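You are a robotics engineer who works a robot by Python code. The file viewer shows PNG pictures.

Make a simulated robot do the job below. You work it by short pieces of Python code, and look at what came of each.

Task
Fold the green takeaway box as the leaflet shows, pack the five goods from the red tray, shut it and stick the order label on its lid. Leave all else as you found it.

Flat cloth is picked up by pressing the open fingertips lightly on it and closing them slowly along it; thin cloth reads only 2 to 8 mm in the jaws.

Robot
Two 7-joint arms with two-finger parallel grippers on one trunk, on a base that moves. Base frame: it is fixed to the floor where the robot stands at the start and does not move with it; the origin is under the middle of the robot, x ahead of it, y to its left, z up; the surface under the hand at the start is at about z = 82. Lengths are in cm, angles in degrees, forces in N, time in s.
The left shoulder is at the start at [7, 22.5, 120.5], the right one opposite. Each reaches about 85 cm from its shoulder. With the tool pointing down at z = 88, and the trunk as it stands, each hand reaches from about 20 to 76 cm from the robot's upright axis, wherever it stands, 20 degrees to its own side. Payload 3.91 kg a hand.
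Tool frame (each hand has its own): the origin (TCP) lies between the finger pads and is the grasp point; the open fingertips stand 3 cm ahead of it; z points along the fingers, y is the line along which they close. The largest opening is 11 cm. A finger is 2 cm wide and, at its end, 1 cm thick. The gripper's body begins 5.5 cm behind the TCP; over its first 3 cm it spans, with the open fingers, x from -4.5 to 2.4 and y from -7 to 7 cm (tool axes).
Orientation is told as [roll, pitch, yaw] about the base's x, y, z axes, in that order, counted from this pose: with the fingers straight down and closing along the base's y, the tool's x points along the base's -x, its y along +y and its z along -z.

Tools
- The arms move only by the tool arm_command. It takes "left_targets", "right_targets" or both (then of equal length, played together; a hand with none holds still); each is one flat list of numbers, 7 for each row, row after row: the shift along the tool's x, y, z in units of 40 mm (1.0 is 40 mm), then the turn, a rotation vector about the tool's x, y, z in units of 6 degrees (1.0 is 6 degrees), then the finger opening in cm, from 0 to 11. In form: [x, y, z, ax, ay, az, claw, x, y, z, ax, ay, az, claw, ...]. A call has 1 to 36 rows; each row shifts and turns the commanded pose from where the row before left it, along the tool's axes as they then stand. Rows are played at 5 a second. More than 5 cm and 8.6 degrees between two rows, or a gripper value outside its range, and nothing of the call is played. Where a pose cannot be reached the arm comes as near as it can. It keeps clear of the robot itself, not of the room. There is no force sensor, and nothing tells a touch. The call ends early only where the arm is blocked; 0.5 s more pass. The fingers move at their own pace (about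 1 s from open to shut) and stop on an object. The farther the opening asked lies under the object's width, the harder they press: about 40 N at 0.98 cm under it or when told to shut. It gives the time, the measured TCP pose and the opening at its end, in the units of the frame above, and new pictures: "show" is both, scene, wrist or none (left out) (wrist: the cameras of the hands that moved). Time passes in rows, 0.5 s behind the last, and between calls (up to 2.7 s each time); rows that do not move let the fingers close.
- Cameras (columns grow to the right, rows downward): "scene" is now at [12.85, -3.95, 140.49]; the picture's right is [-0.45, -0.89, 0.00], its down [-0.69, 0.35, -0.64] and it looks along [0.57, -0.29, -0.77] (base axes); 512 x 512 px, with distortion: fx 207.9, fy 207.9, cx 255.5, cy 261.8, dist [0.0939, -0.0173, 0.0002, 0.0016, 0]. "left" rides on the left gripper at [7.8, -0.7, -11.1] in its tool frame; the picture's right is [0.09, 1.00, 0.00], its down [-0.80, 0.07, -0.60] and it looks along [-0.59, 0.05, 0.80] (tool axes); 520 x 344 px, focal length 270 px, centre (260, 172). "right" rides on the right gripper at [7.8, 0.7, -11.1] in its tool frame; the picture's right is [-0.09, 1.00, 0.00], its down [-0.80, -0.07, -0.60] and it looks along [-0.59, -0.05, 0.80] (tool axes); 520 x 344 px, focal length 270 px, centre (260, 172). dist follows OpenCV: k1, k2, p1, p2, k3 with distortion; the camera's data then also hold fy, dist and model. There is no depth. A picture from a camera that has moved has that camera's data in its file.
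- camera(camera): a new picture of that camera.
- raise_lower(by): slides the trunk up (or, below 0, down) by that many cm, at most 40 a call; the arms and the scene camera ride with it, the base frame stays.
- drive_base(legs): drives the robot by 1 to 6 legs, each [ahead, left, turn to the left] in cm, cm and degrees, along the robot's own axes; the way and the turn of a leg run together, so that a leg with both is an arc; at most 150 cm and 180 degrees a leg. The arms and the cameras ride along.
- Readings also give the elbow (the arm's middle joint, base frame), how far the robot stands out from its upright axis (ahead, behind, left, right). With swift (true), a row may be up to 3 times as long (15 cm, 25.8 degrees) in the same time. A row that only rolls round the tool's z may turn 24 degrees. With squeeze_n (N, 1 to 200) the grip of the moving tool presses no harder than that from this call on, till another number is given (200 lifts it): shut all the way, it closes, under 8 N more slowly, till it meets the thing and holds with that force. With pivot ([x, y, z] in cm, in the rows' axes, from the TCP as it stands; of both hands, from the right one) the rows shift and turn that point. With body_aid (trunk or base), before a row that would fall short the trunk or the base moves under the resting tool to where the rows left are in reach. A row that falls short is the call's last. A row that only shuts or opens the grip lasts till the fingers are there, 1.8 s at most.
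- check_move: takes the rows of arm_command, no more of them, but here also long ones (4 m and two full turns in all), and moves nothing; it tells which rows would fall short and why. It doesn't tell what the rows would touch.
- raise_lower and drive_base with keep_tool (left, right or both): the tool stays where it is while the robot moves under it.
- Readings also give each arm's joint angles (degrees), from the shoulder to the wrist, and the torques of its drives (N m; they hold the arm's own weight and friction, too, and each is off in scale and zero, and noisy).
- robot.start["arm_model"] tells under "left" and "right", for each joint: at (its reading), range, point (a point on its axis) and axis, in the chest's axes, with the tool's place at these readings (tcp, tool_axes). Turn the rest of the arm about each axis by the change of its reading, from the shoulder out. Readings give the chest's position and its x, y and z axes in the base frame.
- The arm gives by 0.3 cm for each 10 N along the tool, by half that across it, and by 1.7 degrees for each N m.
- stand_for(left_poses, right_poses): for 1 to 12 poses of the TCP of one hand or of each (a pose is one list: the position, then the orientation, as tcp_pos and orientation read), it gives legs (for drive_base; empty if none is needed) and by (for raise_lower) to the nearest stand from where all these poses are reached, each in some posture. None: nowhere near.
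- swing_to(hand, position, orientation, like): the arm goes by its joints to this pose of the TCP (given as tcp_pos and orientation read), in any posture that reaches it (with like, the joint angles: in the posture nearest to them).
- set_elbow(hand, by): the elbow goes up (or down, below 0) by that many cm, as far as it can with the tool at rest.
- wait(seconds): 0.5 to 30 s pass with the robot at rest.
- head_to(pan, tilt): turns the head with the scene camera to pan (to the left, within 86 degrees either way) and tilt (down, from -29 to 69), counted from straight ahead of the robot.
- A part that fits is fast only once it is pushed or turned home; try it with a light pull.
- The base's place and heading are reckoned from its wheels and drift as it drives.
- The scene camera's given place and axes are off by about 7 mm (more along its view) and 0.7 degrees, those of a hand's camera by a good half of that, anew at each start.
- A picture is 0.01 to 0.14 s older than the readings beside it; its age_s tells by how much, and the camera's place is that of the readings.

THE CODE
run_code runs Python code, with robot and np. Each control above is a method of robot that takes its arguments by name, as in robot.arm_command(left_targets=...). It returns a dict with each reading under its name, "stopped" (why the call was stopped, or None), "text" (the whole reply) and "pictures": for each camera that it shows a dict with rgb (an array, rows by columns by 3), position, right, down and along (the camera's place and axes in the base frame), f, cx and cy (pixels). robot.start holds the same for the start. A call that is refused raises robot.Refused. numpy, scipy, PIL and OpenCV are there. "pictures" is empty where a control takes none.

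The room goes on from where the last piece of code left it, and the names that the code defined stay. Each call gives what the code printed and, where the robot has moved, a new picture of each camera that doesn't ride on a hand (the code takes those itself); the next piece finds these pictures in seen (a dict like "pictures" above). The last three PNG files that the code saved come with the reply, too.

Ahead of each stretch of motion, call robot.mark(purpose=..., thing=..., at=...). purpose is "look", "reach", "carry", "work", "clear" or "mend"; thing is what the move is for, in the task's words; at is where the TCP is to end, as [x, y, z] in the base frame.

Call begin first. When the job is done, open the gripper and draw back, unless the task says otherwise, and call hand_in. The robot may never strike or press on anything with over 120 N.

Request:
begin()

```text
The code runs in /workdir/runs/start0.
clock: 0.0
left_tcp_pos: [51.29, -0.39, 105.62]
left_orientation: [0.1, 0.1, -0.1]
left_finger_gap: 11.02
left_joint angles: [116.0, 6.3, -105.7, 77.1, -83.7, 27.8, 158.9]
left_joint torques: [17.34, 1.39, 8.81, -3.89, 0.02, 0.15, -0.05]
left_elbow: [34.23, 24.44, 133.24]
right_tcp_pos: [37.1, -33.09, 110.1]
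right_orientation: [0.0, 0.1, 0.0]
right_finger_gap: 11.01
right_joint angles: [-5.3, 124.8, 21.9, 123.8, -80.4, 36.3, 135.5]
right_joint torques: [9.48, 9.55, 6.7, -4.99, 0.01, -0.1, -0.02]
right_elbow: [10.35, -46.73, 137.83]
trunk travel left (down, up): [-70.0, 24.0]
robot x, y, heading: [0.12, -0.16, -0.1]
stands out: [56.1, 26.5, 30.7, 55.1]
chest position: [0.39, -0.11, 120.43]
chest axes: [[1.0, 0.0, -0.0037], [0.0, 1.0, 0.0016], [0.0037, -0.0016, 1.0]]
head pan, tilt: [-26.9, 50.1]
at 0 s; pictures: scene
```

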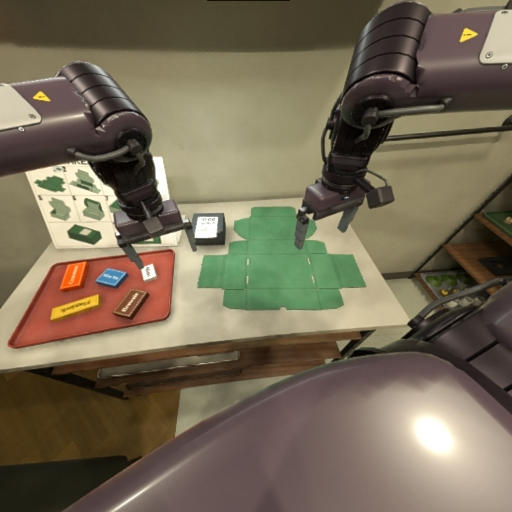

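```python
import numpy as np, cv2, json
from PIL import Image
print(robot.start.keys())
print(robot.start['text'])
print(json.dumps(robot.start['arm_model'],default=lambda x: np.array(x).tolist()))
P={}
for c in ['scene','left','right']:
    r=robot.camera(camera=c)
    p=r['pictures'][c]; P[c]=p
    print(c,{k:(v if k!='rgb' else v.shape) for k,v in p.items()})
    im=Image.fromarray(p['rgb']); im=im.resize((im.width*3,im.height*3),Image.LANCZOS); im.save(f'{c}0.png')
```

```text
dict_keys(['stopped', 'text', 'clock', 'left_tcp_pos', 'left_orientation', 'left_finger_gap', 'left_joint angles', 'left_joint torques', 'left_elbow', 'right_tcp_pos', 'right_orientation', 'right_finger_gap', 'right_joint angles', 'right_joint torques', 'right_elbow', 'trunk travel left (down, up)', 'robot x, y, heading', 'stands out', 'chest position', 'chest axes', 'head pan, tilt', 'pictures', 'arm_model'])
clock: 0.0
left_tcp_pos: [51.29, -0.39, 105.62]
left_orientation: [0.1, 0.1, -0.1]
left_finger_gap: 11.02
left_joint angles: [116.0, 6.3, -105.7, 77.1, -83.7, 27.8, 158.9]
left_joint torques: [17.34, 1.39, 8.81, -3.89, 0.02, 0.15, -0.05]
left_elbow: [34.23, 24.44, 133.24]
right_tcp_pos: [37.1, -33.09, 110.1]
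right_orientation: [0.0, 0.1, 0.0]
right_finger_gap: 11.01
right_joint angles: [-5.3, 124.8, 21.9, 123.8, -80.4, 36.3, 135.5]
right_joint torques: [9.48, 9.55, 6.7, -4.99, 0.01, -0.1, -0.02]
right_elbow: [10.35, -46.73, 137.83]
trunk travel left (down, up): [-70.0, 24.0]
robot x, y, heading: [0.12, -0.16, -0.1]
stands out: [56.1, 26.5, 30.7, 55.1]
chest position: [0.39, -0.11, 120.43]
chest axes: [[1.0, 0.0, -0.0037], [0.0, 1.0, 0.0016], [0.0037, -0.0016, 1.0]]
head pan, tilt: [-26.9, 50.1]
{"left": {"at": [115.99, 6.25, -105.71, 77.13, -83.69, 27.81, 158.86], "range": [[-66.0, 170.0], [-23.0, 147.0], [-147.0, 147.0], [2.0, 144.0], [-84.0, 84.0], [-115.0, 115.0], [-172.0, 172.0]], "point": [[6.55, 15.69, 0.02], [6.55, 22.69, 0.01], [14.58, 23.68, 3.96], [33.73, 24.07, 12.78], [46.97, -1.19, 11.09], [50.28, 0.06, 4.47], [50.32, 0.04, -1.03]], "axis": [[0.0, -1.0, 0.0016], [-0.4416, 0.0014, 0.8972], [-0.8919, -0.1096, -0.4388], [0.3986, 0.2678, -0.8771], [-0.8219, -0.32, -0.4712], [-0.3606, 0.9327, -0.0045], [-0.0066, 0.0022, 1.0]], "slides": [false, false, false, false, false, false, false], "tcp": [50.4, 0.01, -14.53], "tool_axes": [[-1.0, 0.0001, -0.0066], [0.0001, 1.0, -0.0022], [0.0066, -0.0022, -1.0]]}, "right": {"at": [-5.26, 124.78, 21.92, 123.81, -80.37, 36.33, 135.54], "range": [[-66.0, 170.0], [-23.0, 147.0], [-147.0, 147.0], [2.0, 144.0], [-84.0, 84.0], [-115.0, 115.0], [-172.0, 172.0]], "point": [[6.55, -15.31, 0.07], [6.55, -22.31, 0.08], [7.0, -29.69, 5.21], [9.95, -46.49, 17.61], [32.82, -29.56, 15.07], [36.03, -32.68, 9.05], [36.07, -32.7, 3.55]], "axis": [[0.0, -1.0, 0.0016], [-0.9961, 0.0001, 0.0879], [0.0502, -0.8205, 0.5695], [-0.3049, 0.5304, 0.791], [0.571, -0.563, 0.5976], [0.7005, 0.7136, 0.0029], [0.0066, -0.0024, -1.0]], "slides": [false, false,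 false, false, false, false, false], "tcp": [36.16, -32.73, -9.95], "tool_axes": [[-1.0, 0.0002, -0.0066], [0.0002, 1.0, -0.0024], [0.0066, -0.0024, -1.0]]}}
scene {'position': array([ 12.85,  -3.95, 140.49]), 'right': array([-4.528e-01, -8.916e-01,  3.000e-04]), 'down': array([-0.6866,  0.3485, -0.638 ]), 'along': array([ 0.5688, -0.2891, -0.77  ]), 'f': 207.9, 'cx': 255.5, 'cy': 261.8, 'fy': 207.9, 'dist': array([ 0.0939, -0.0173,  0.0002,  0.0016,  0.    ]), 'model': 'radial', 'age_s': 0.047, 'rgb': (512, 512, 3)}
left {'position': array([ 43.42,  -1.1 , 116.84]), 'right': array([-8.730e-02,  9.962e-01,  7.000e-04]), 'down': array([0.801 , 0.0698, 0.5945]), 'along': array([ 0.5922,  0.0525, -0.8041]), 'f': 270.1, 'cx': 260.0, 'cy': 172.0, 'age_s': 0.022, 'rgb': (344, 520, 3)}
right {'position': array([ 29.15, -32.33, 121.34]), 'right': array([8.750e-02, 9.962e-01, 8.000e-04]), 'down': array([ 0.8009, -0.0708,  0.5946]), 'along': array([ 0.5923, -0.0514, -0.804 ]), 'f': 270.1, 'cx': 260.0, 'cy': 172.0, 'age_s': 0.032, 'rgb': (344, 520, 3)}
at 0 s; pictures: scene0.png, left0.png, right0.png
```

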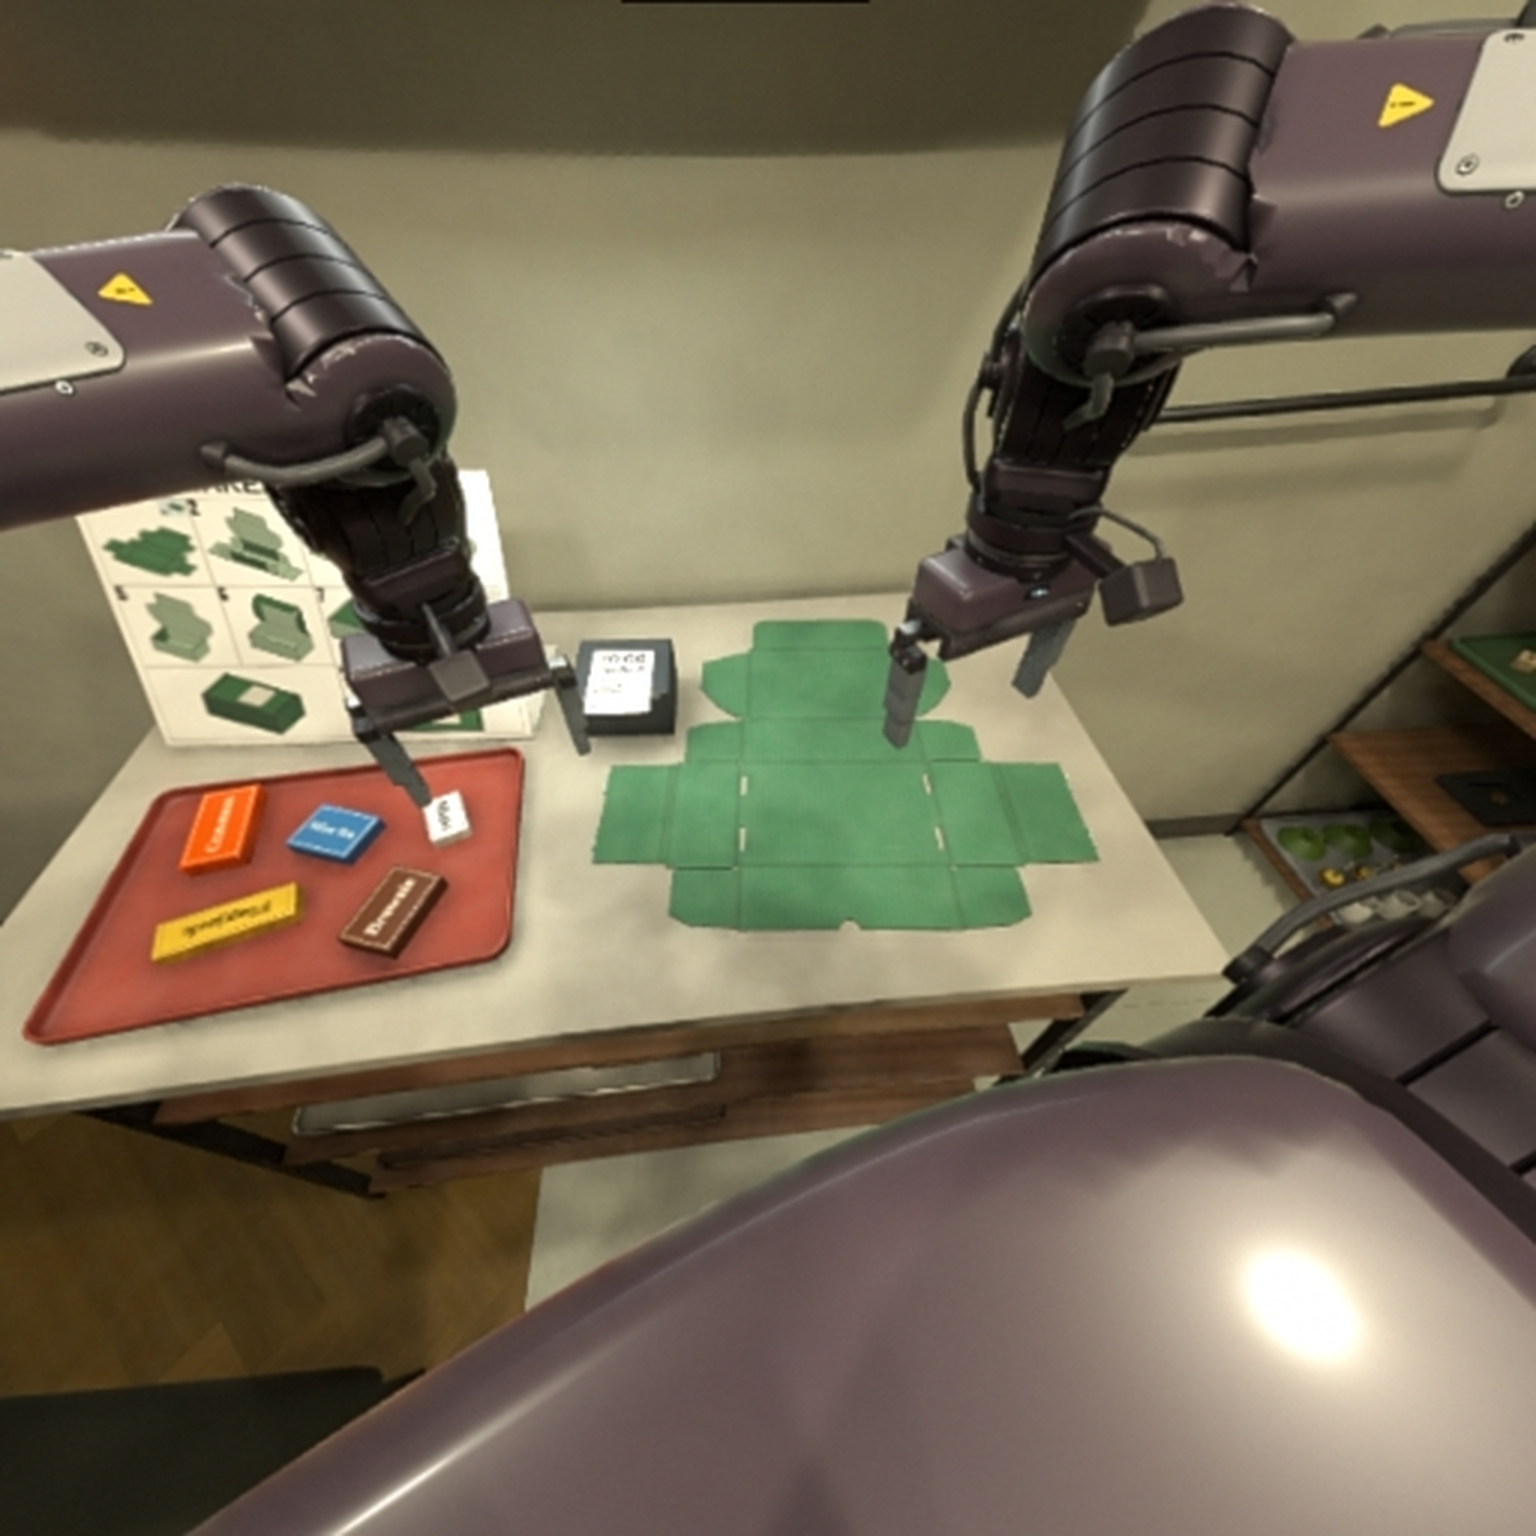

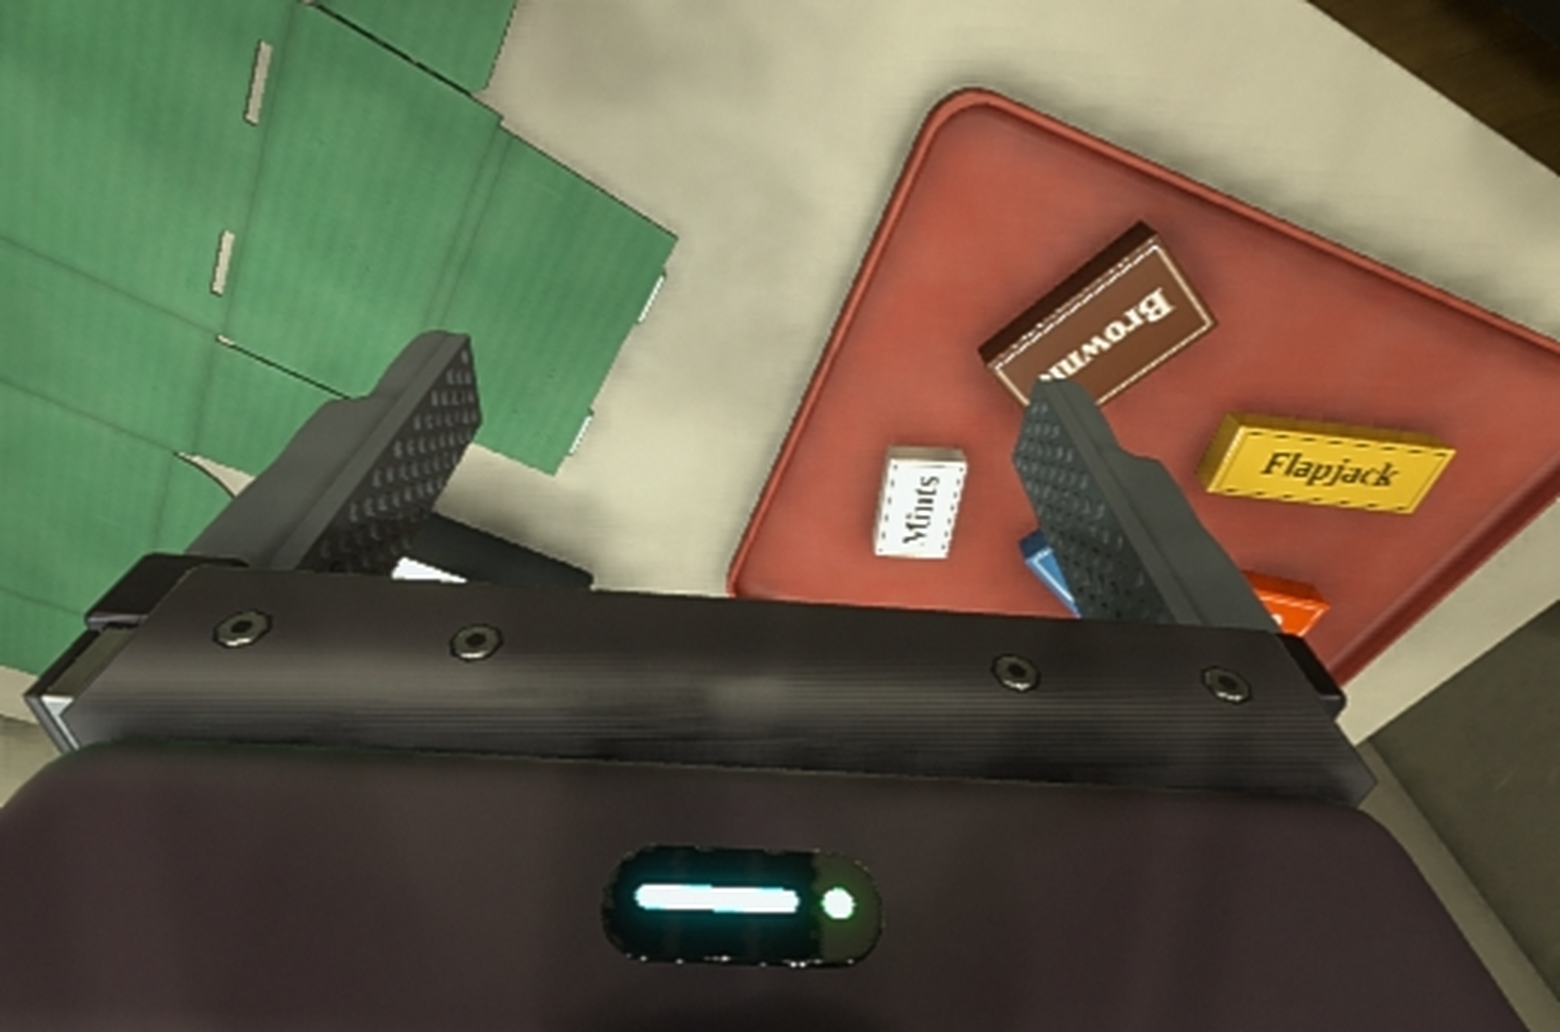

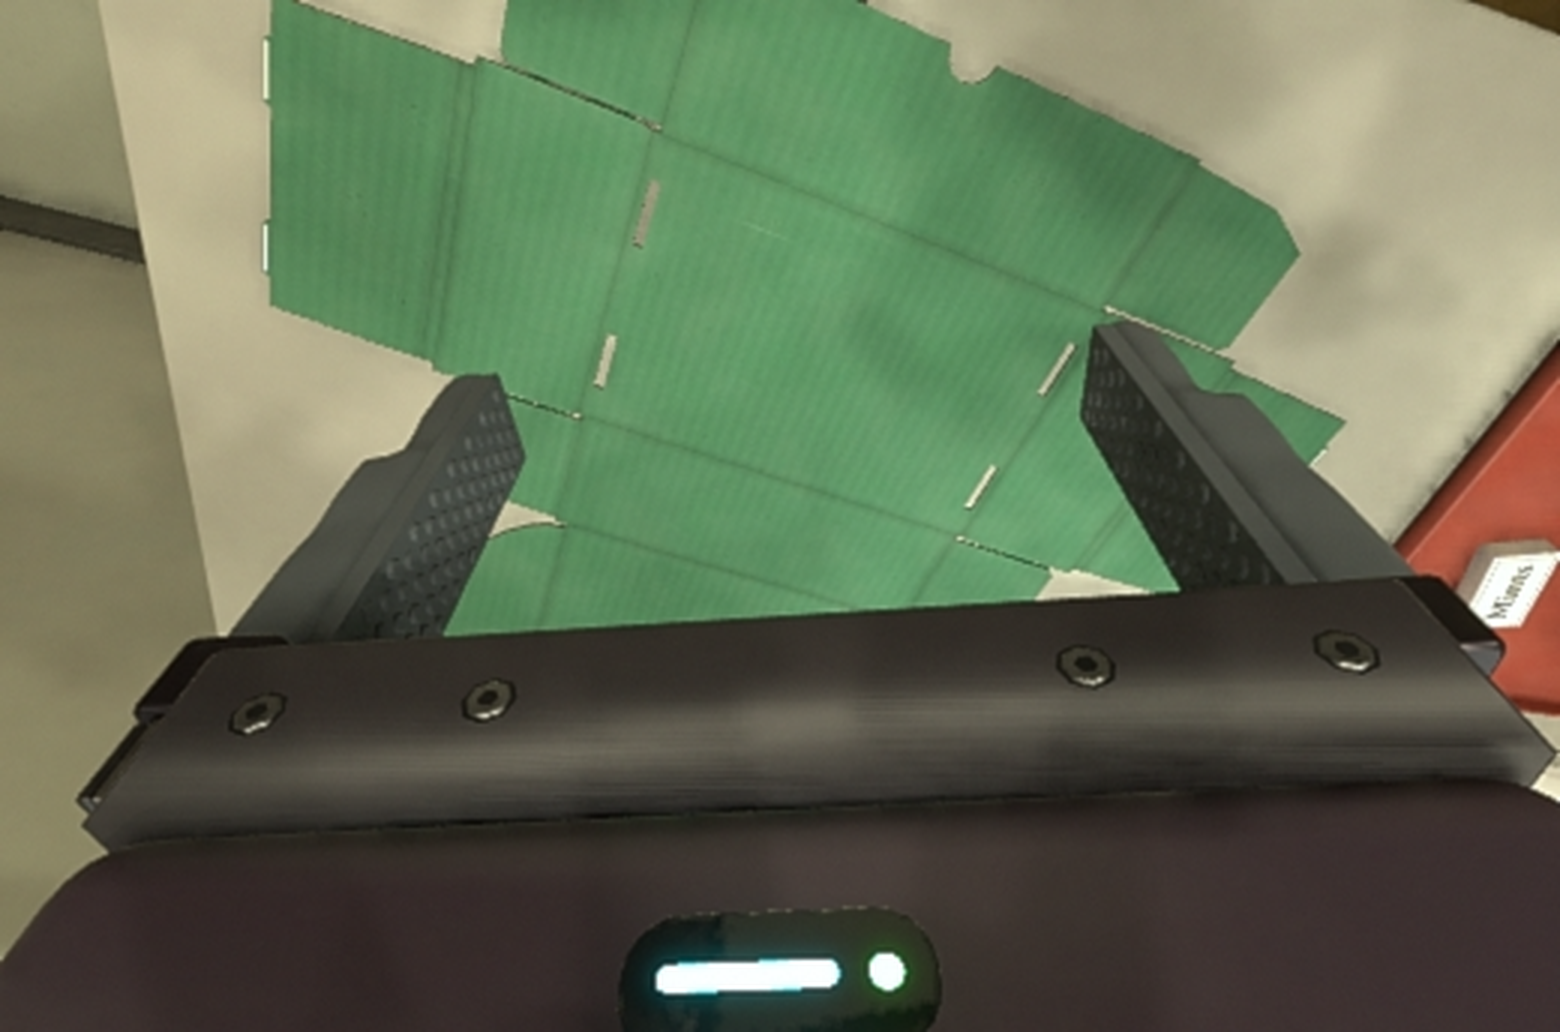

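```python
from scipy.spatial.transform import Rotation as Rot
def cam_R(p):
    R=np.array([p['right'],p['down'],p['along']],float)
    u,s,vt=np.linalg.svd(R); return u@vt
def proj(p,X):
    X=np.asarray(X,float); sh=X.shape[:-1]; X=X.reshape(-1,3)
    c=(X-p['position'])@cam_R(p).T
    x=c[:,0]/c[:,2]; y=c[:,1]/c[:,2]
    if 'dist' in p:
        k1,k2,p1,p2,k3=p['dist']; r2=x*x+y*y
        f=1+k1*r2+k2*r2**2+k3*r2**3
        x,y=x*f+2*p1*x*y+p2*(r2+2*x*x), y*f+p1*(r2+2*y*y)+2*p2*x*y
    uv=np.stack([p['f']*x+p['cx'],p.get('fy',p['f'])*y+p['cy']],-1)
    uv[c[:,2]<=0.1]=-1e4
    return uv.reshape(sh+(2,))
def ray(p,u,v):
    if 'dist' in p:
        K=np.array([[p['f'],0,p['cx']],[0,p.get('fy',p['f']),p['cy']],[0,0,1]])
        x,y=cv2.undistortPointsIter(np.array([[[u,v]]],float),K,np.array(p['dist']),None,None,(3,100,1e-9))[0,0]
    else: x,y=(u-p['cx'])/p['f'],(v-p['cy'])/p['f']
    d=np.array([x,y,1])@cam_R(p); return d/np.linalg.norm(d)
def hit(p,u,v,z):
    d=ray(p,u,v); return p['position']+d*(z-p['position'][2])/d[2]
def tri(obs):
    A=np.zeros((3,3));b=np.zeros(3)
    for p,u,v in obs:
        d=ray(p,u,v);M=np.eye(3)-np.outer(d,d);A+=M;b+=M@p['position']
    X=np.linalg.solve(A,b)
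    return X,[np.round(proj(p,X)-[u,v],1) for p,u,v in obs]
def ortho(p,z,x0,x1,y0,y1,s=12,grid=5):
    xs=np.arange(x1,x0,-1/s); ys=np.arange(y1,y0,-1/s)
    X,Y=np.meshgrid(xs,ys,indexing='ij')
    uv=proj(p,np.stack([X,Y,np.full_like(X,z)],-1)).astype(np.float32)
    im=cv2.remap(p['rgb'],uv[...,0],uv[...,1],cv2.INTER_CUBIC)
    if grid:
        ov=im.copy()
        for x in np.arange(np.ceil(x0/grid)*grid,x1,grid):
            r=int((x1-x)*s); cv2.line(ov,(0,r),(im.shape[1],r),(255,255,0),1); cv2.putText(im,f'{x:g}',(2,r-2),0,0.45,(0,0,255),1);cv2.putText(ov,f'{x:g}',(2,r-2),0,0.45,(0,0,255),1)
        for y in np.arange(np.ceil(y0/grid)*grid,y1,grid):
            c=int((y1-y)*s); cv2.line(ov,(c,0),(c,im.shape[0]),(255,255,0),1); cv2.putText(im,f'{y:g}',(c+2,12),0,0.45,(0,0,255),1);cv2.putText(ov,f'{y:g}',(c+2,12),0,0.45,(0,0,255),1)
        im=cv2.addWeighted(im,0.65,ov,0.35,0)
    return im
def save(im,n): Image.fromarray(im).save(n)
def crop(p,u0,v0,u1,v1,k,n):
    im=Image.fromarray(p['rgb'][v0:v1,u0:u1]); im=im.resize((im.width*k,im.height*k),Image.LANCZOS); im.save(n)
save(ortho(P['scene'],82,10,95,-75,45),'o_s.png')
save(ortho(P['right'],82,15,75,-60,10,s=18),'o_r.png')
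crop(P['scene'],20,150,190,255,8,'leaf.png')
```

```text
at 0 s; pictures: o_s.png, o_r.png, leaf.png
```

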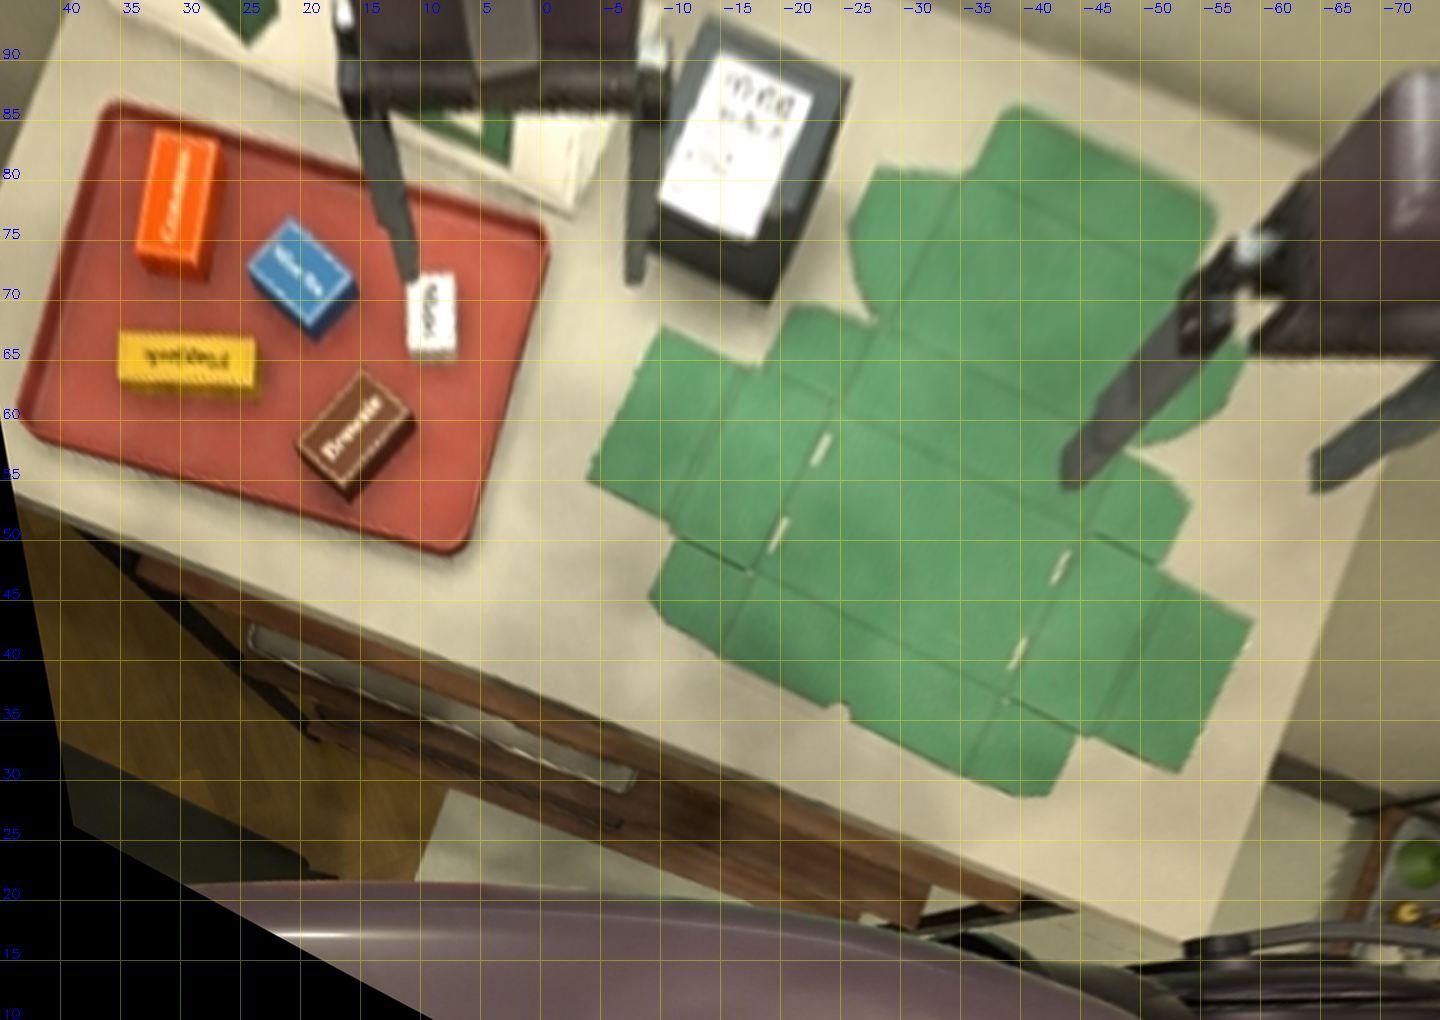

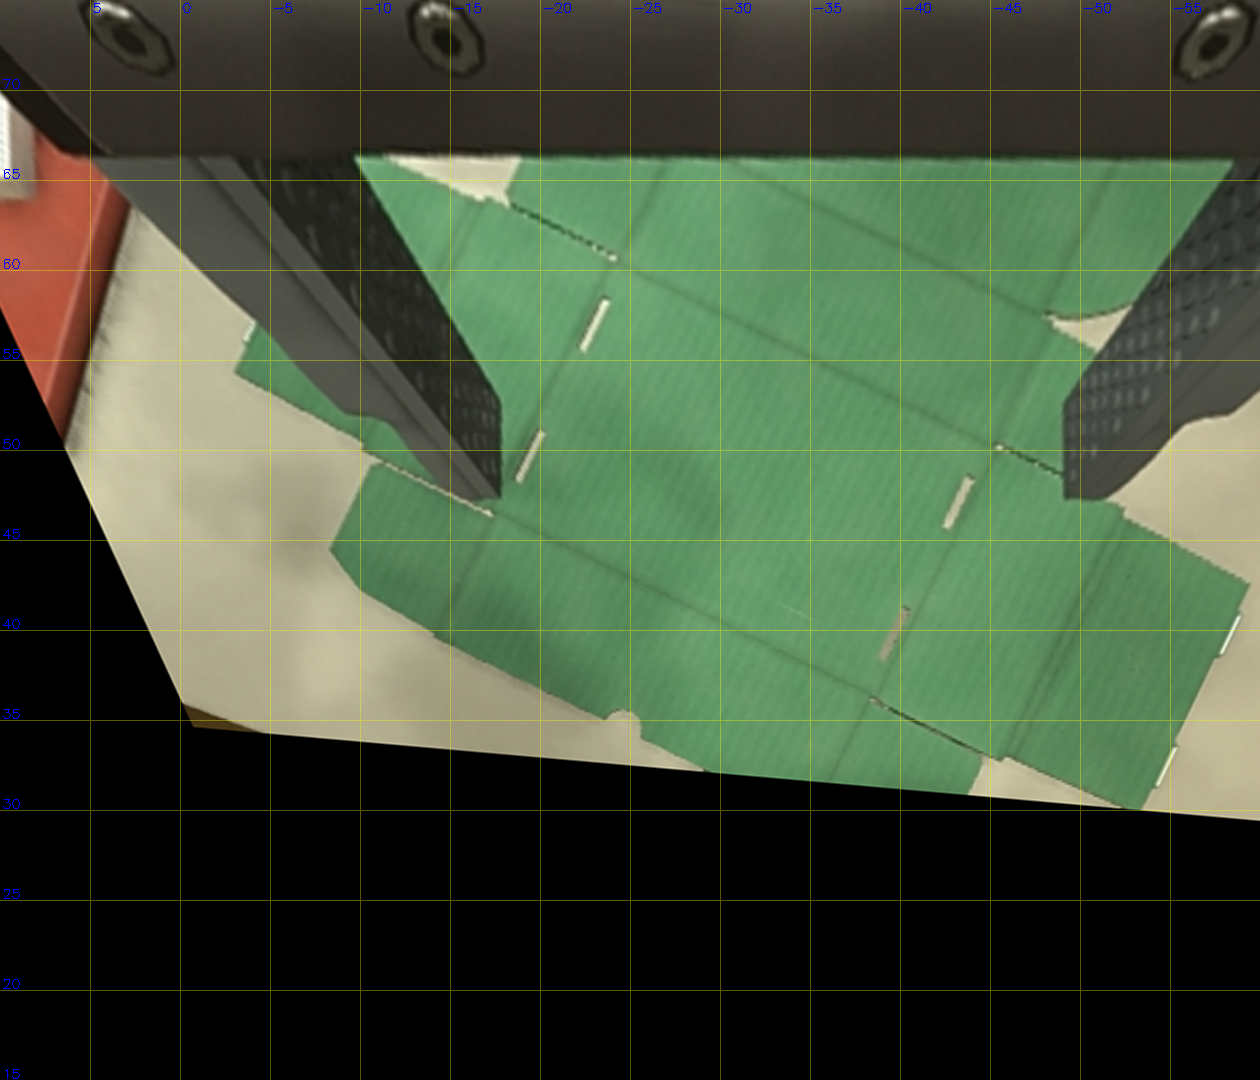

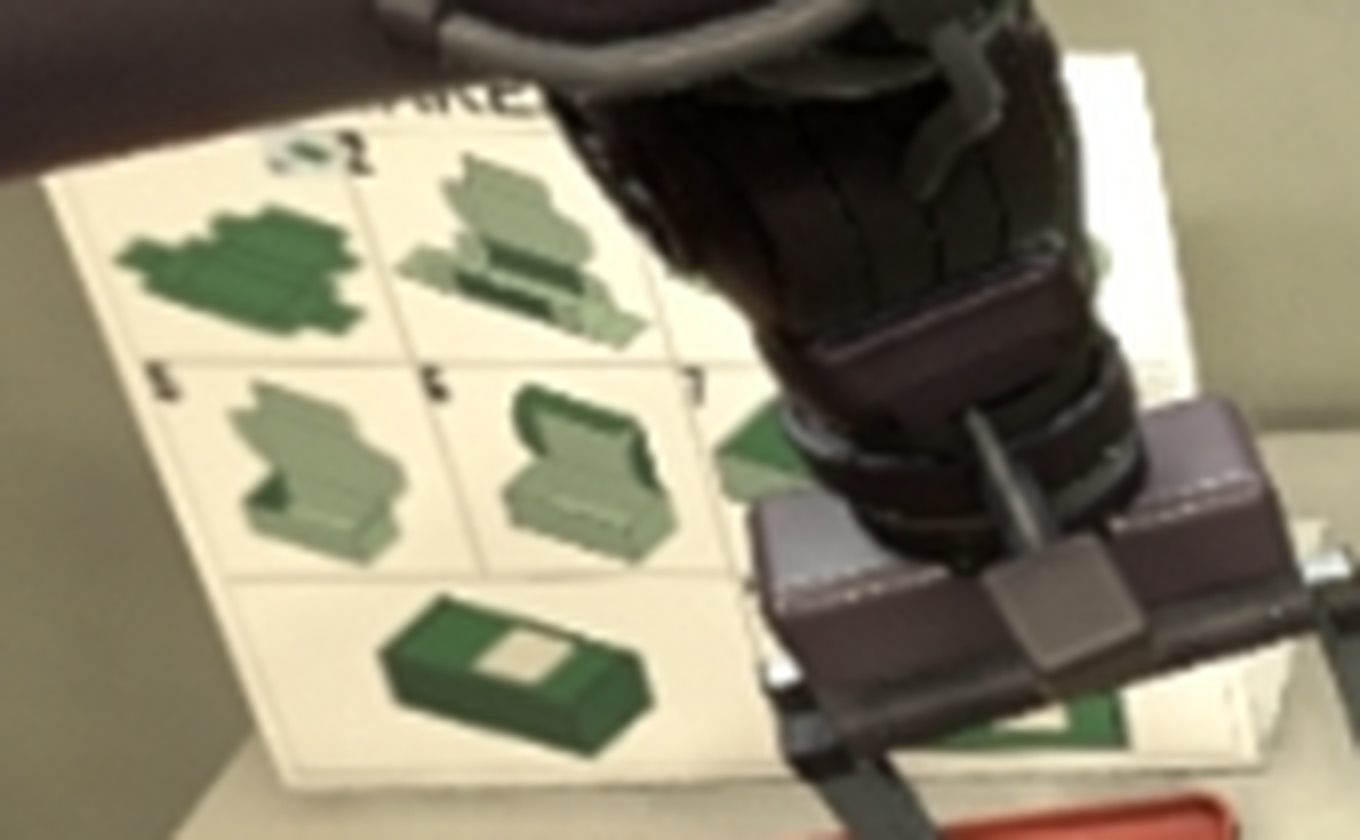

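```python
def q(c,U,V,k=3,PP=None): return ((PP or P)[c],(U+.5)/k-.5,(V+.5)/k-.5)
pts={'Lwing front outer':[q('left',678,238),q('right',1345,421),q('scene',593,862)],
'Lwing back outer':[q('left',555,474),q('scene',611,766)],
'slotFL a':[q('left',265,42),q('right',1072,345),q('scene',742,851)],
'slotFL b':[q('left',252,123),q('right',1042,394),q('scene',743,828)],
'slotBL a':[q('left',228,232),q('right',993,467),q('scene',744,795)],
'slotBL b':[q('left',217,294),q('right',968,507),q('scene',745,775)],
'corner BL':[q('left',219,339),q('right',959,539)],
'Lwall top front':[q('left',502,118),q('right',1235,360)],
'earFL corner':[q('left',486,89),q('right',1229,346)],
'Rwing back outer':[q('right',271,304),q('scene',1058,763)],
'front wall L top':[q('right',1199,159),q('scene',737,930)],
'notch':[q('right',972,83),q('scene',850,921)],
'ear FL out':[q('right',1300,254),q('scene',669,915)],
'slotFR a':[q('right',655,181),q('scene',942,850)],
'slotBR b':[q('right',599,387),q('scene',924,773)],
}
for k,o in pts.items():
    X,e=tri(o); print(k,np.round(X,2),e)
    if len(o)==3: print('    LR only',np.round(tri(o[:2])[0],2))
crop(P['scene'],185,195,380,320,8,'c1.png')
crop(P['left'],0,0,260,172,6,'c2.png')
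crop(P['right'],60,0,320,172,6,'c3.png')
```

```text
Lwing front outer [53.9  -4.08 83.47] [array([ 2.2, -2.7]), array([-0.7,  2.9]), array([0.7, 0.2])]
    LR only [53.82 -4.19 83.47]
Lwing back outer [65.44 -9.83 84.65] [array([ 0.6, -0.5]), array([ 0.1, -0.3])]
slotFL a [ 48.32 -19.06  82.97] [array([ 2.3, -3.2]), array([-0.3,  2.7]), array([ 0.6, -0.1])]
    LR only [ 48.27 -19.17  83.01]
slotFL b [ 51.05 -20.35  83.02] [array([ 1.5, -3.6]), array([-0.6,  2.9]), array([0.3, 0. ])]
    LR only [ 51.02 -20.4   83.01]
slotBL a [ 55.42 -22.59  82.96] [array([ 1.6, -2.8]), array([-0.2,  2.2]), array([ 0.3, -0.1])]
    LR only [ 55.4  -22.64  82.99]
slotBL b [ 58.12 -23.91  83.02] [array([ 1. , -2.9]), array([-0.4,  2.3]), array([0., 0.])]
    LR only [ 58.11 -23.91  83.01]
corner BL [ 60.19 -24.37  83.24] [array([ 0.8, -2.4]), array([-0.3,  1.8])]
Lwall top front [ 49.89 -10.83  83.22] [array([ 1.5, -4.8]), array([-1.5,  3.4])]
earFL corner [ 49.   -11.33  83.23] [array([ 1.4, -4.4]), array([-1.4,  3.1])]
Rwing back outer [ 42.13 -58.    83.73] [array([1.6, 1.2]), array([0.7, 0.2])]
front wall L top [ 39.68 -14.43  83.02] [array([0.6, 2.6]), array([0.7, 0.9])]
notch [ 35.47 -24.82  83.51] [array([0.4, 1. ]), array([0.3, 0.3])]
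ear FL out [44.26 -8.92 83.28] [array([0.4, 1.8]), array([0.5, 0.7])]
slotFR a [ 38.46 -38.71  82.76] [array([1.2, 1.9]), array([0.7, 0.5])]
slotBR b [ 48.53 -43.62  82.67] [array([0.7, 1.6]), array([0.5, 0.5])]
at 0 s; pictures: c1.png, c2.png, c3.png
```

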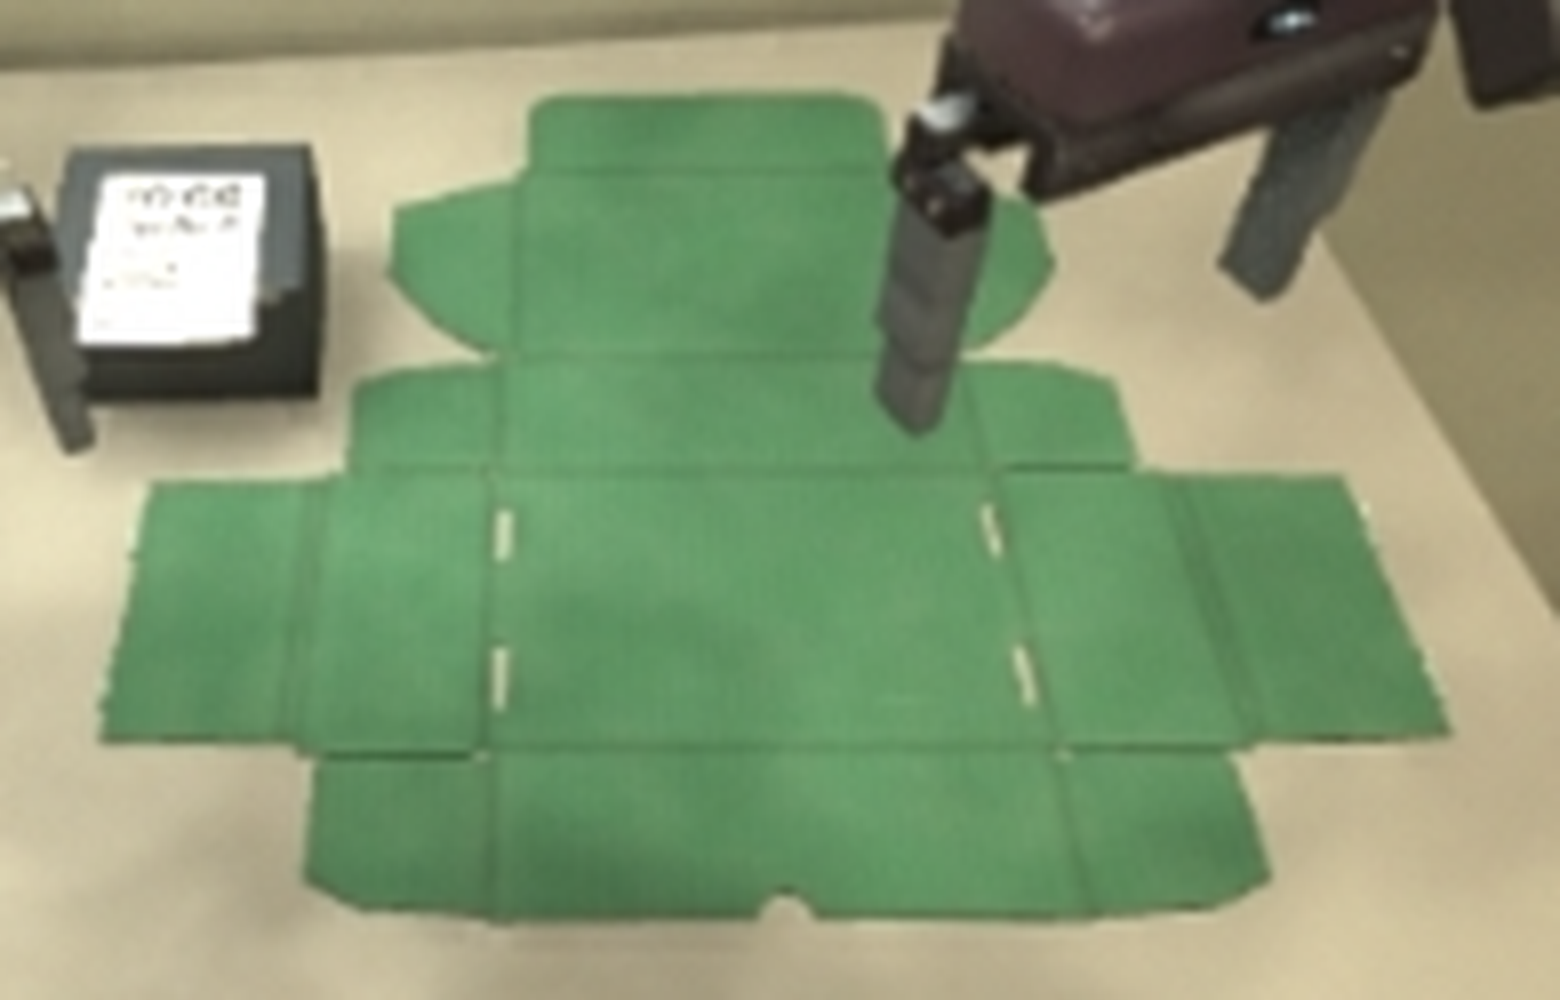

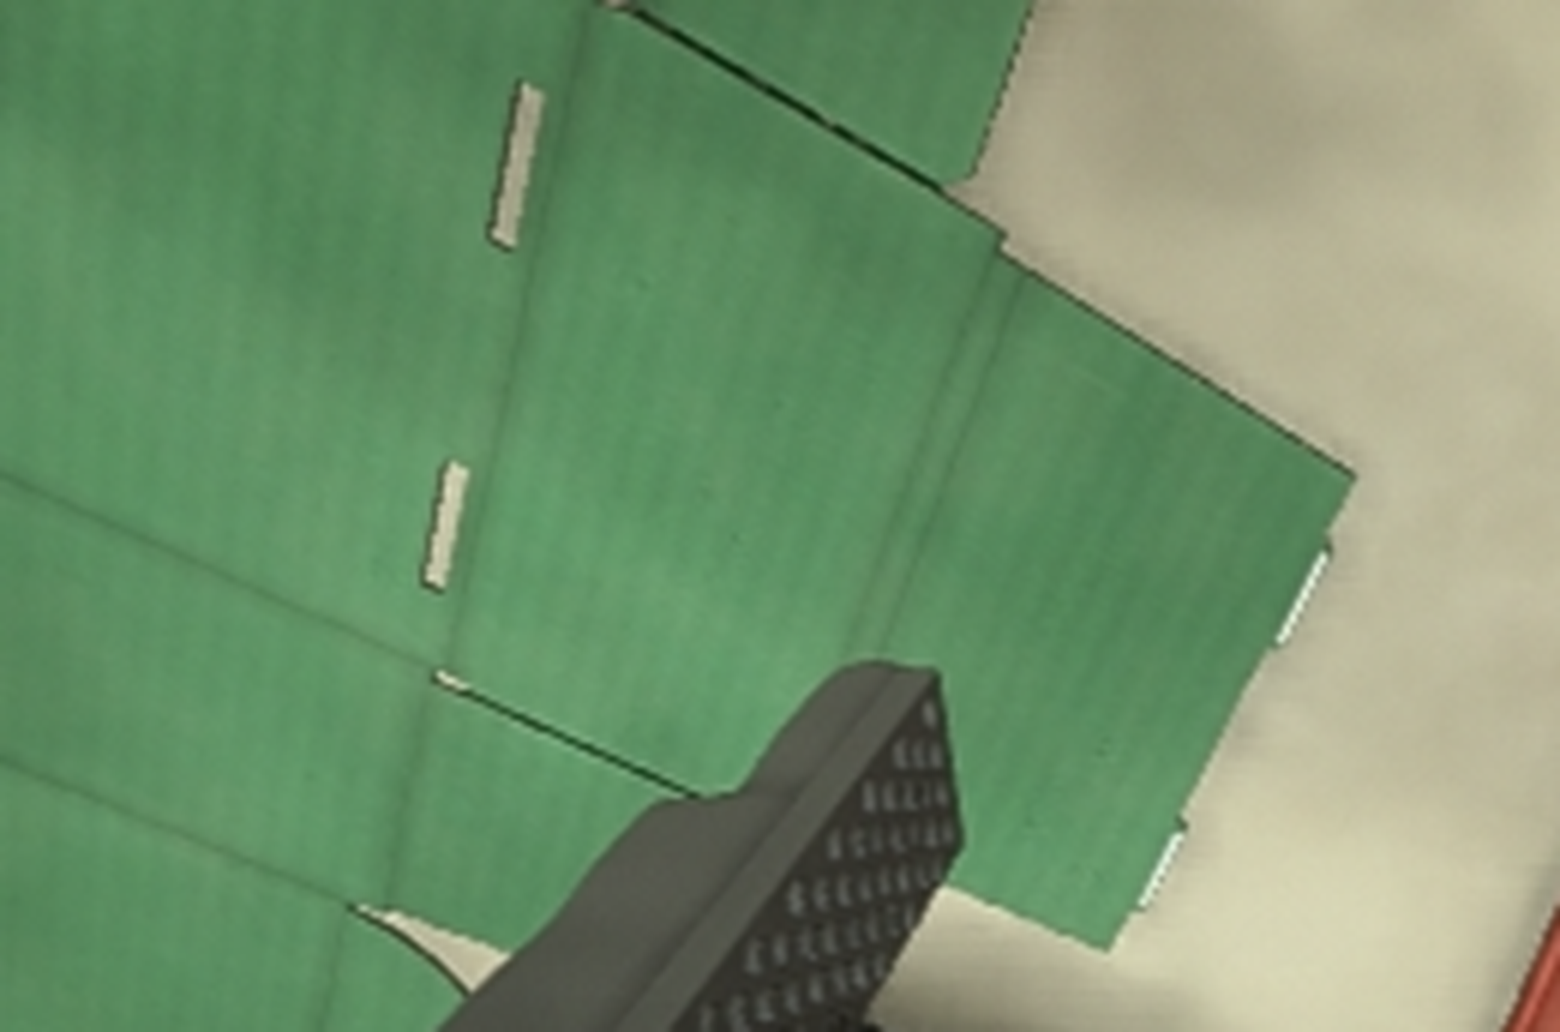

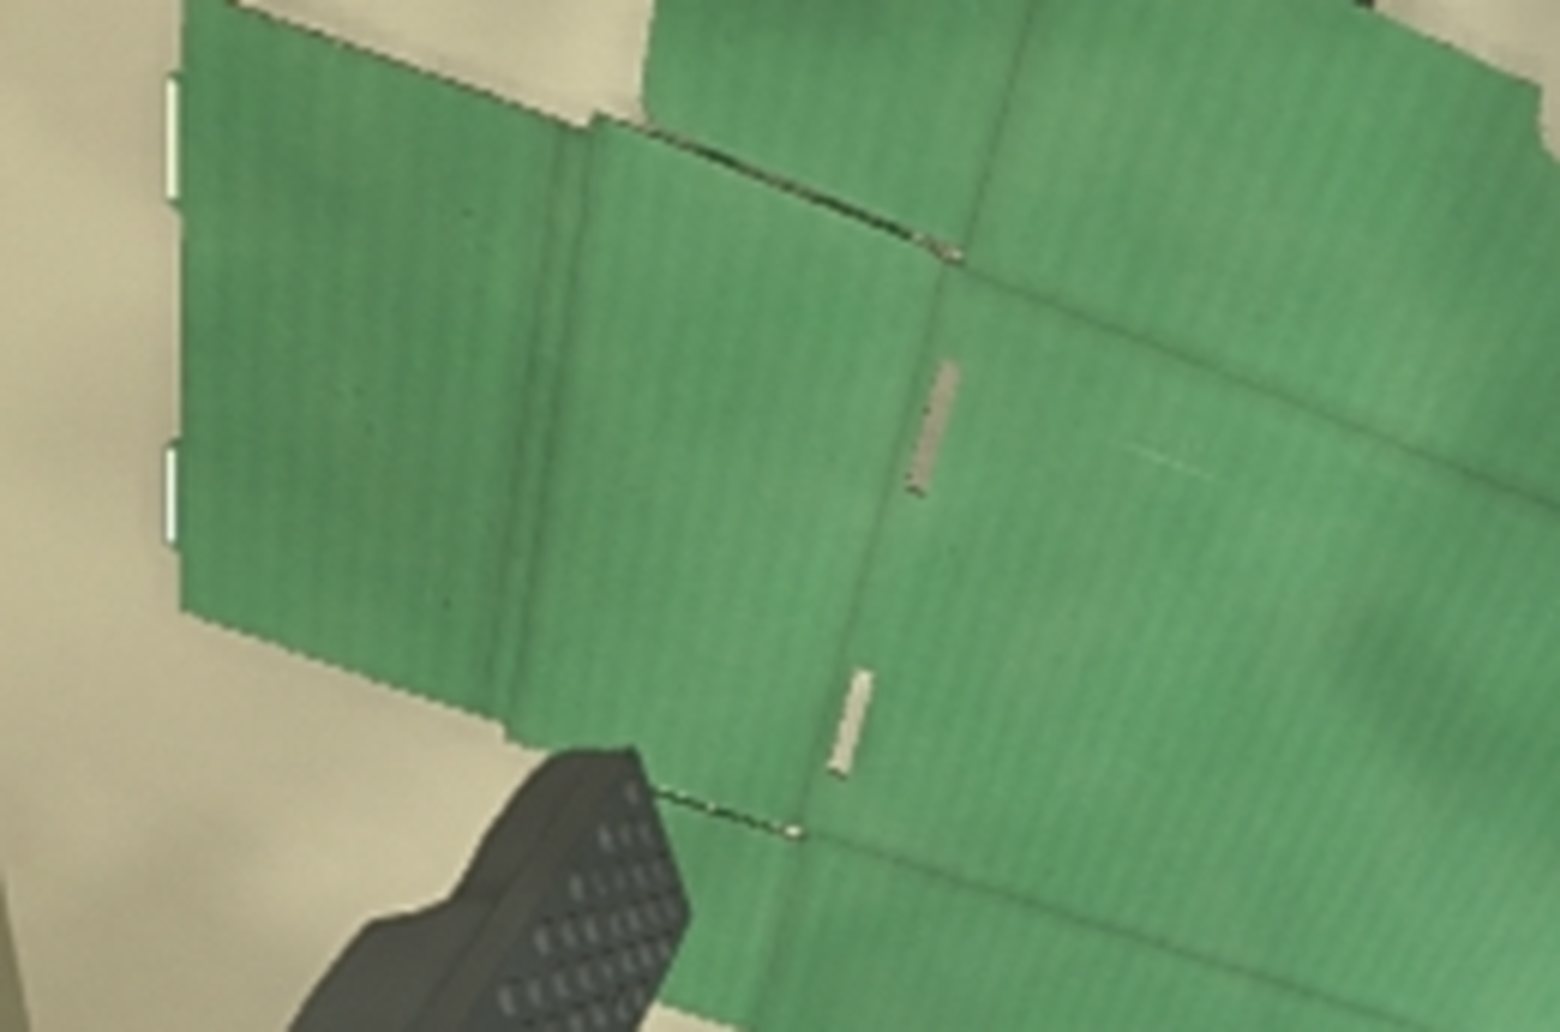

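```python
from scipy.optimize import least_squares
from scipy.spatial.transform import Slerp
R0=np.diag([-1.,1,-1])
def rpy2R(o): return Rot.from_euler('xyz',o,degrees=True).as_matrix()@R0
def R2rpy(R): return Rot.from_matrix(R@R0).as_euler('xyz',degrees=True)
def Rx(a): return Rot.from_euler('x',a,degrees=True).as_matrix()
def Ry(a): return Rot.from_euler('y',a,degrees=True).as_matrix()
def Rz(a): return Rot.from_euler('z',a,degrees=True).as_matrix()
AM=robot.start['arm_model']
def rod(a,t):
    K=np.array([[0,-a[2],a[1]],[a[2],0,-a[0]],[-a[1],a[0],0]]); return np.eye(3)+np.sin(t)*K+(1-np.cos(t))*K@K
AMn={h:dict(at=np.array(m['at']),pt=np.array(m['point']),ax=np.array(m['axis'])/np.linalg.norm(m['axis'],axis=1)[:,None],tcp=np.array(m['tcp']),R=np.array(m['tool_axes']).T,rng=np.array(m['range'])) for h,m in AM.items()}
def fk(h,qq,full=False):
    m=AMn[h]; R=np.eye(3); t=np.zeros(3); ps=[];axs=[]
    for i in range(7):
        ps.append(R@m['pt'][i]+t); axs.append(R@m['ax'][i])
        Ri=rod(m['ax'][i],np.radians(qq[i]-m['at'][i])); t=t+R@(m['pt'][i]-Ri@m['pt'][i]); R=R@Ri
    if full: return R@m['tcp']+t,R@m['R'],np.array(ps),np.array(axs)
    return R@m['tcp']+t,R@m['R']
S=dict(robot.start)
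def chest(S_=None):
    S_=S_ or S; return np.array(S_['chest position']),np.array(S_['chest axes']).T
def ik(h,p,R,q0,ch=None,it=60,wmid=0.02):
    c,A=ch or chest(); pl=A.T@(np.array(p)-c); Rl=A.T@R
    qq=np.array(q0,float); rng=AMn[h]['rng']; mid=rng.mean(1); half=(rng[:,1]-rng[:,0])/2
    for k in range(it):
        pp,RR,ps,axs=fk(h,qq,True)
        e=np.r_[pl-pp,20*Rot.from_matrix(Rl@RR.T).as_rotvec()]
        J=np.vstack([np.cross(axs,pp-ps).T,20*axs.T])
        free=np.ones(7,bool)
        for _ in range(3):
            Jf=J*free; Jp=Jf.T@np.linalg.inv(Jf@Jf.T+1.0*np.eye(6))
            g=-wmid*((qq-mid)/half)**5*free*(k<it-8)
            dq=Jp@e+(np.eye(7)-Jp@Jf)@g
            bad=((qq<=rng[:,0]+1e-6)&(dq<0))|((qq>=rng[:,1]-1e-6)&(dq>0))
            if not bad.any(): break
            free&=~bad
        dq=np.degrees(dq); dq*=min(1,15/max(1e-9,np.abs(dq).max()))
        qq=np.clip(qq+dq,rng[:,0],rng[:,1])
    pp,RR=fk(h,qq)
    return qq,np.linalg.norm(pl-pp),np.degrees(Rot.from_matrix(Rl@RR.T).magnitude())
for h in ['left','right']:
    c,A=chest(); p,R=fk(h,S[h+'_joint angles']); print(c+A@p,R2rpy(A@R))
# leaflet
bl=hit(*q('scene',166,747),82.6); br=hit(*q('scene',533,738),82.6); e=(br-bl)/np.linalg.norm(br-bl)
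d=ray(*q('scene',486,470)); o=P['scene']['position']; tr=o+d*((br-o)@e)/(d@e)
print(bl,br,tr,np.linalg.norm(br-bl),np.linalg.norm(tr-br))
LEAF=np.array([bl,br,tr,tr+bl-br])
CAMT={}
for h in ['left','right']:
    R=rpy2R(S[h+'_orientation']); CAMT[h]=(R.T@(P[h]['position']-S[h+'_tcp_pos']),cam_R(P[h])@R)
    print(h,CAMT[h])
def vcam(h,p,R):
    Rc=CAMT[h][1]@R.T
    return dict(position=np.array(p)+R@CAMT[h][0],right=Rc[0],down=Rc[1],along=Rc[2],f=270.1,cx=260.,cy=172.)
for p,o in [([56,6,103],[0,-55,15]),([58,6,104],[0,-60,15]),([60,8,106],[0,-60,15]),([56,4,106],[0,-60,15])]:
    R=rpy2R(o); print(p,o,np.round(proj(vcam('left',p,R),LEAF)).tolist(),[np.round(x,1) for x in ik('left',p,R,S['left_joint angles'])])
```

```text
[ 5.07715906e+01 -4.65433684e-02  1.05741520e+02] [-0.06539249 -0.19138262  0.10598389]
[ 36.50462553 -32.85036674 110.27168695] [-0.10212004 -0.11945851 -0.00660981]
[93.5728695  35.59041552 82.6       ] [76.24912094 -2.69489851 82.6       ] [ 89.94143209  -8.89054197 108.50624654] 42.02234565602293 29.949941439906667
left (array([  7.88831943,  -0.70417497, -11.20749545]), array([[ 0.08905892,  0.99602565,  0.00118535],
       [-0.79988403,  0.0722301 , -0.59579221],
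       [-0.59350994,  0.05211247,  0.80313775]]))
right (array([  7.96960538,   0.76      , -11.22610752]), array([[-8.74923854e-02,  9.96164748e-01, -9.37003549e-04],
       [-7.99872657e-01, -7.08127848e-02, -5.95977585e-01],
       [-5.93758213e-01, -5.13940171e-02,  8.03000523e-01]]))
[56, 6, 103] [0, -55, 15] [[344.0, 76.0], [143.0, -29.0], [98.0, 189.0], [284.0, 188.0]] [array([ 86.2,  26.6, -85.3, 105.6, -84. , -57.1, 172. ]), np.float64(1.8), np.float64(8.8)]
[58, 6, 104] [0, -60, 15] [[356.0, 47.0], [134.0, -81.0], [97.0, 168.0], [288.0, 167.0]] [array([ 85.9,  24.3, -85.5, 102.3, -84. , -63.2, 172. ]), np.float64(1.5), np.float64(6.9)]
[60, 8, 106] [0, -60, 15] [[355.0, 31.0], [106.0, -132.0], [76.0, 154.0], [285.0, 159.0]] [array([ 91.9,  25.2, -88.2, 100.3, -84. , -57.4, 172. ]), np.float64(1.0), np.float64(4.6)]
[56, 4, 106] [0, -60, 15] [[359.0, 42.0], [158.0, -81.0], [115.0, 154.0], [293.0, 158.0]] [array([ 88.1,  24.2, -84.9, 105.7, -84. , -60.6, 172. ]), np.float64(2.3), np.float64(10.9)]
at 0 s; pictures: none, as the robot has not moved
```

```python
for p,o in [([62,20,106],[0,-40,-20]),([60,16,106],[0,-42,-10]),([60,14,106],[0,-45,-8]),([62,22,108],[0,-40,-22]),([58,10,106],[0,-45,0]),([64,23,107],[0,-40,-24])]:
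    R=rpy2R(o); print(p,o,np.round(proj(vcam('left',p,R),LEAF)).tolist(),[np.round(x,1) for x in ik('left',p,R,S['left_joint angles'])])
import inspect
print([m for m in dir(robot) if not m.startswith('_')])
```

```text
[62, 20, 106] [0, -40, -20] [[413.0, 77.0], [146.0, 37.0], [145.0, 224.0], [370.0, 238.0]] [array([ 111.1,   53.3, -106.5,  101.1,  -52.8,   -6.5,  118.1]), np.float64(0.0), np.float64(0.0)]
[60, 16, 106] [0, -42, -10] [[396.0, 86.0], [146.0, 20.0], [131.0, 216.0], [346.0, 230.0]] [array([ 111.7,   47.3, -105.9,  107.3,  -58.2,  -17.8,  137.5]), np.float64(0.0), np.float64(0.0)]
[60, 14, 106] [0, -45, -8] [[403.0, 76.0], [152.0, 2.0], [136.0, 206.0], [347.0, 219.0]] [array([ 110.9,   44.3, -105.6,  108.4,  -58.3,  -23.1,  142.5]), np.float64(0.0), np.float64(0.0)]
[62, 22, 108] [0, -40, -22] [[407.0, 65.0], [143.0, 32.0], [146.0, 213.0], [368.0, 228.0]] [array([ 113.4,   55.9, -106. ,  100. ,  -54.2,   -2.2,  113.8]), np.float64(0.0), np.float64(0.0)]
[58, 10, 106] [0, -45, 0] [[385.0, 89.0], [164.0, 2.0], [131.0, 205.0], [329.0, 218.0]] [array([ 112.6,   32.8, -105.5,  108.4,  -68.9,  -26.4,  163.2]), np.float64(0.0), np.float64(0.0)]
[64, 23, 107] [0, -40, -24] [[411.0, 61.0], [134.0, 33.0], [142.0, 218.0], [371.0, 233.0]] [array([ 111.6,   54.6, -106.9,   94.5,  -51.4,    0.6,  108.7]), np.float64(0.0), np.float64(0.0)]
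['Refused', 'start']
at 0 s; pictures: none, as the robot has not moved
```

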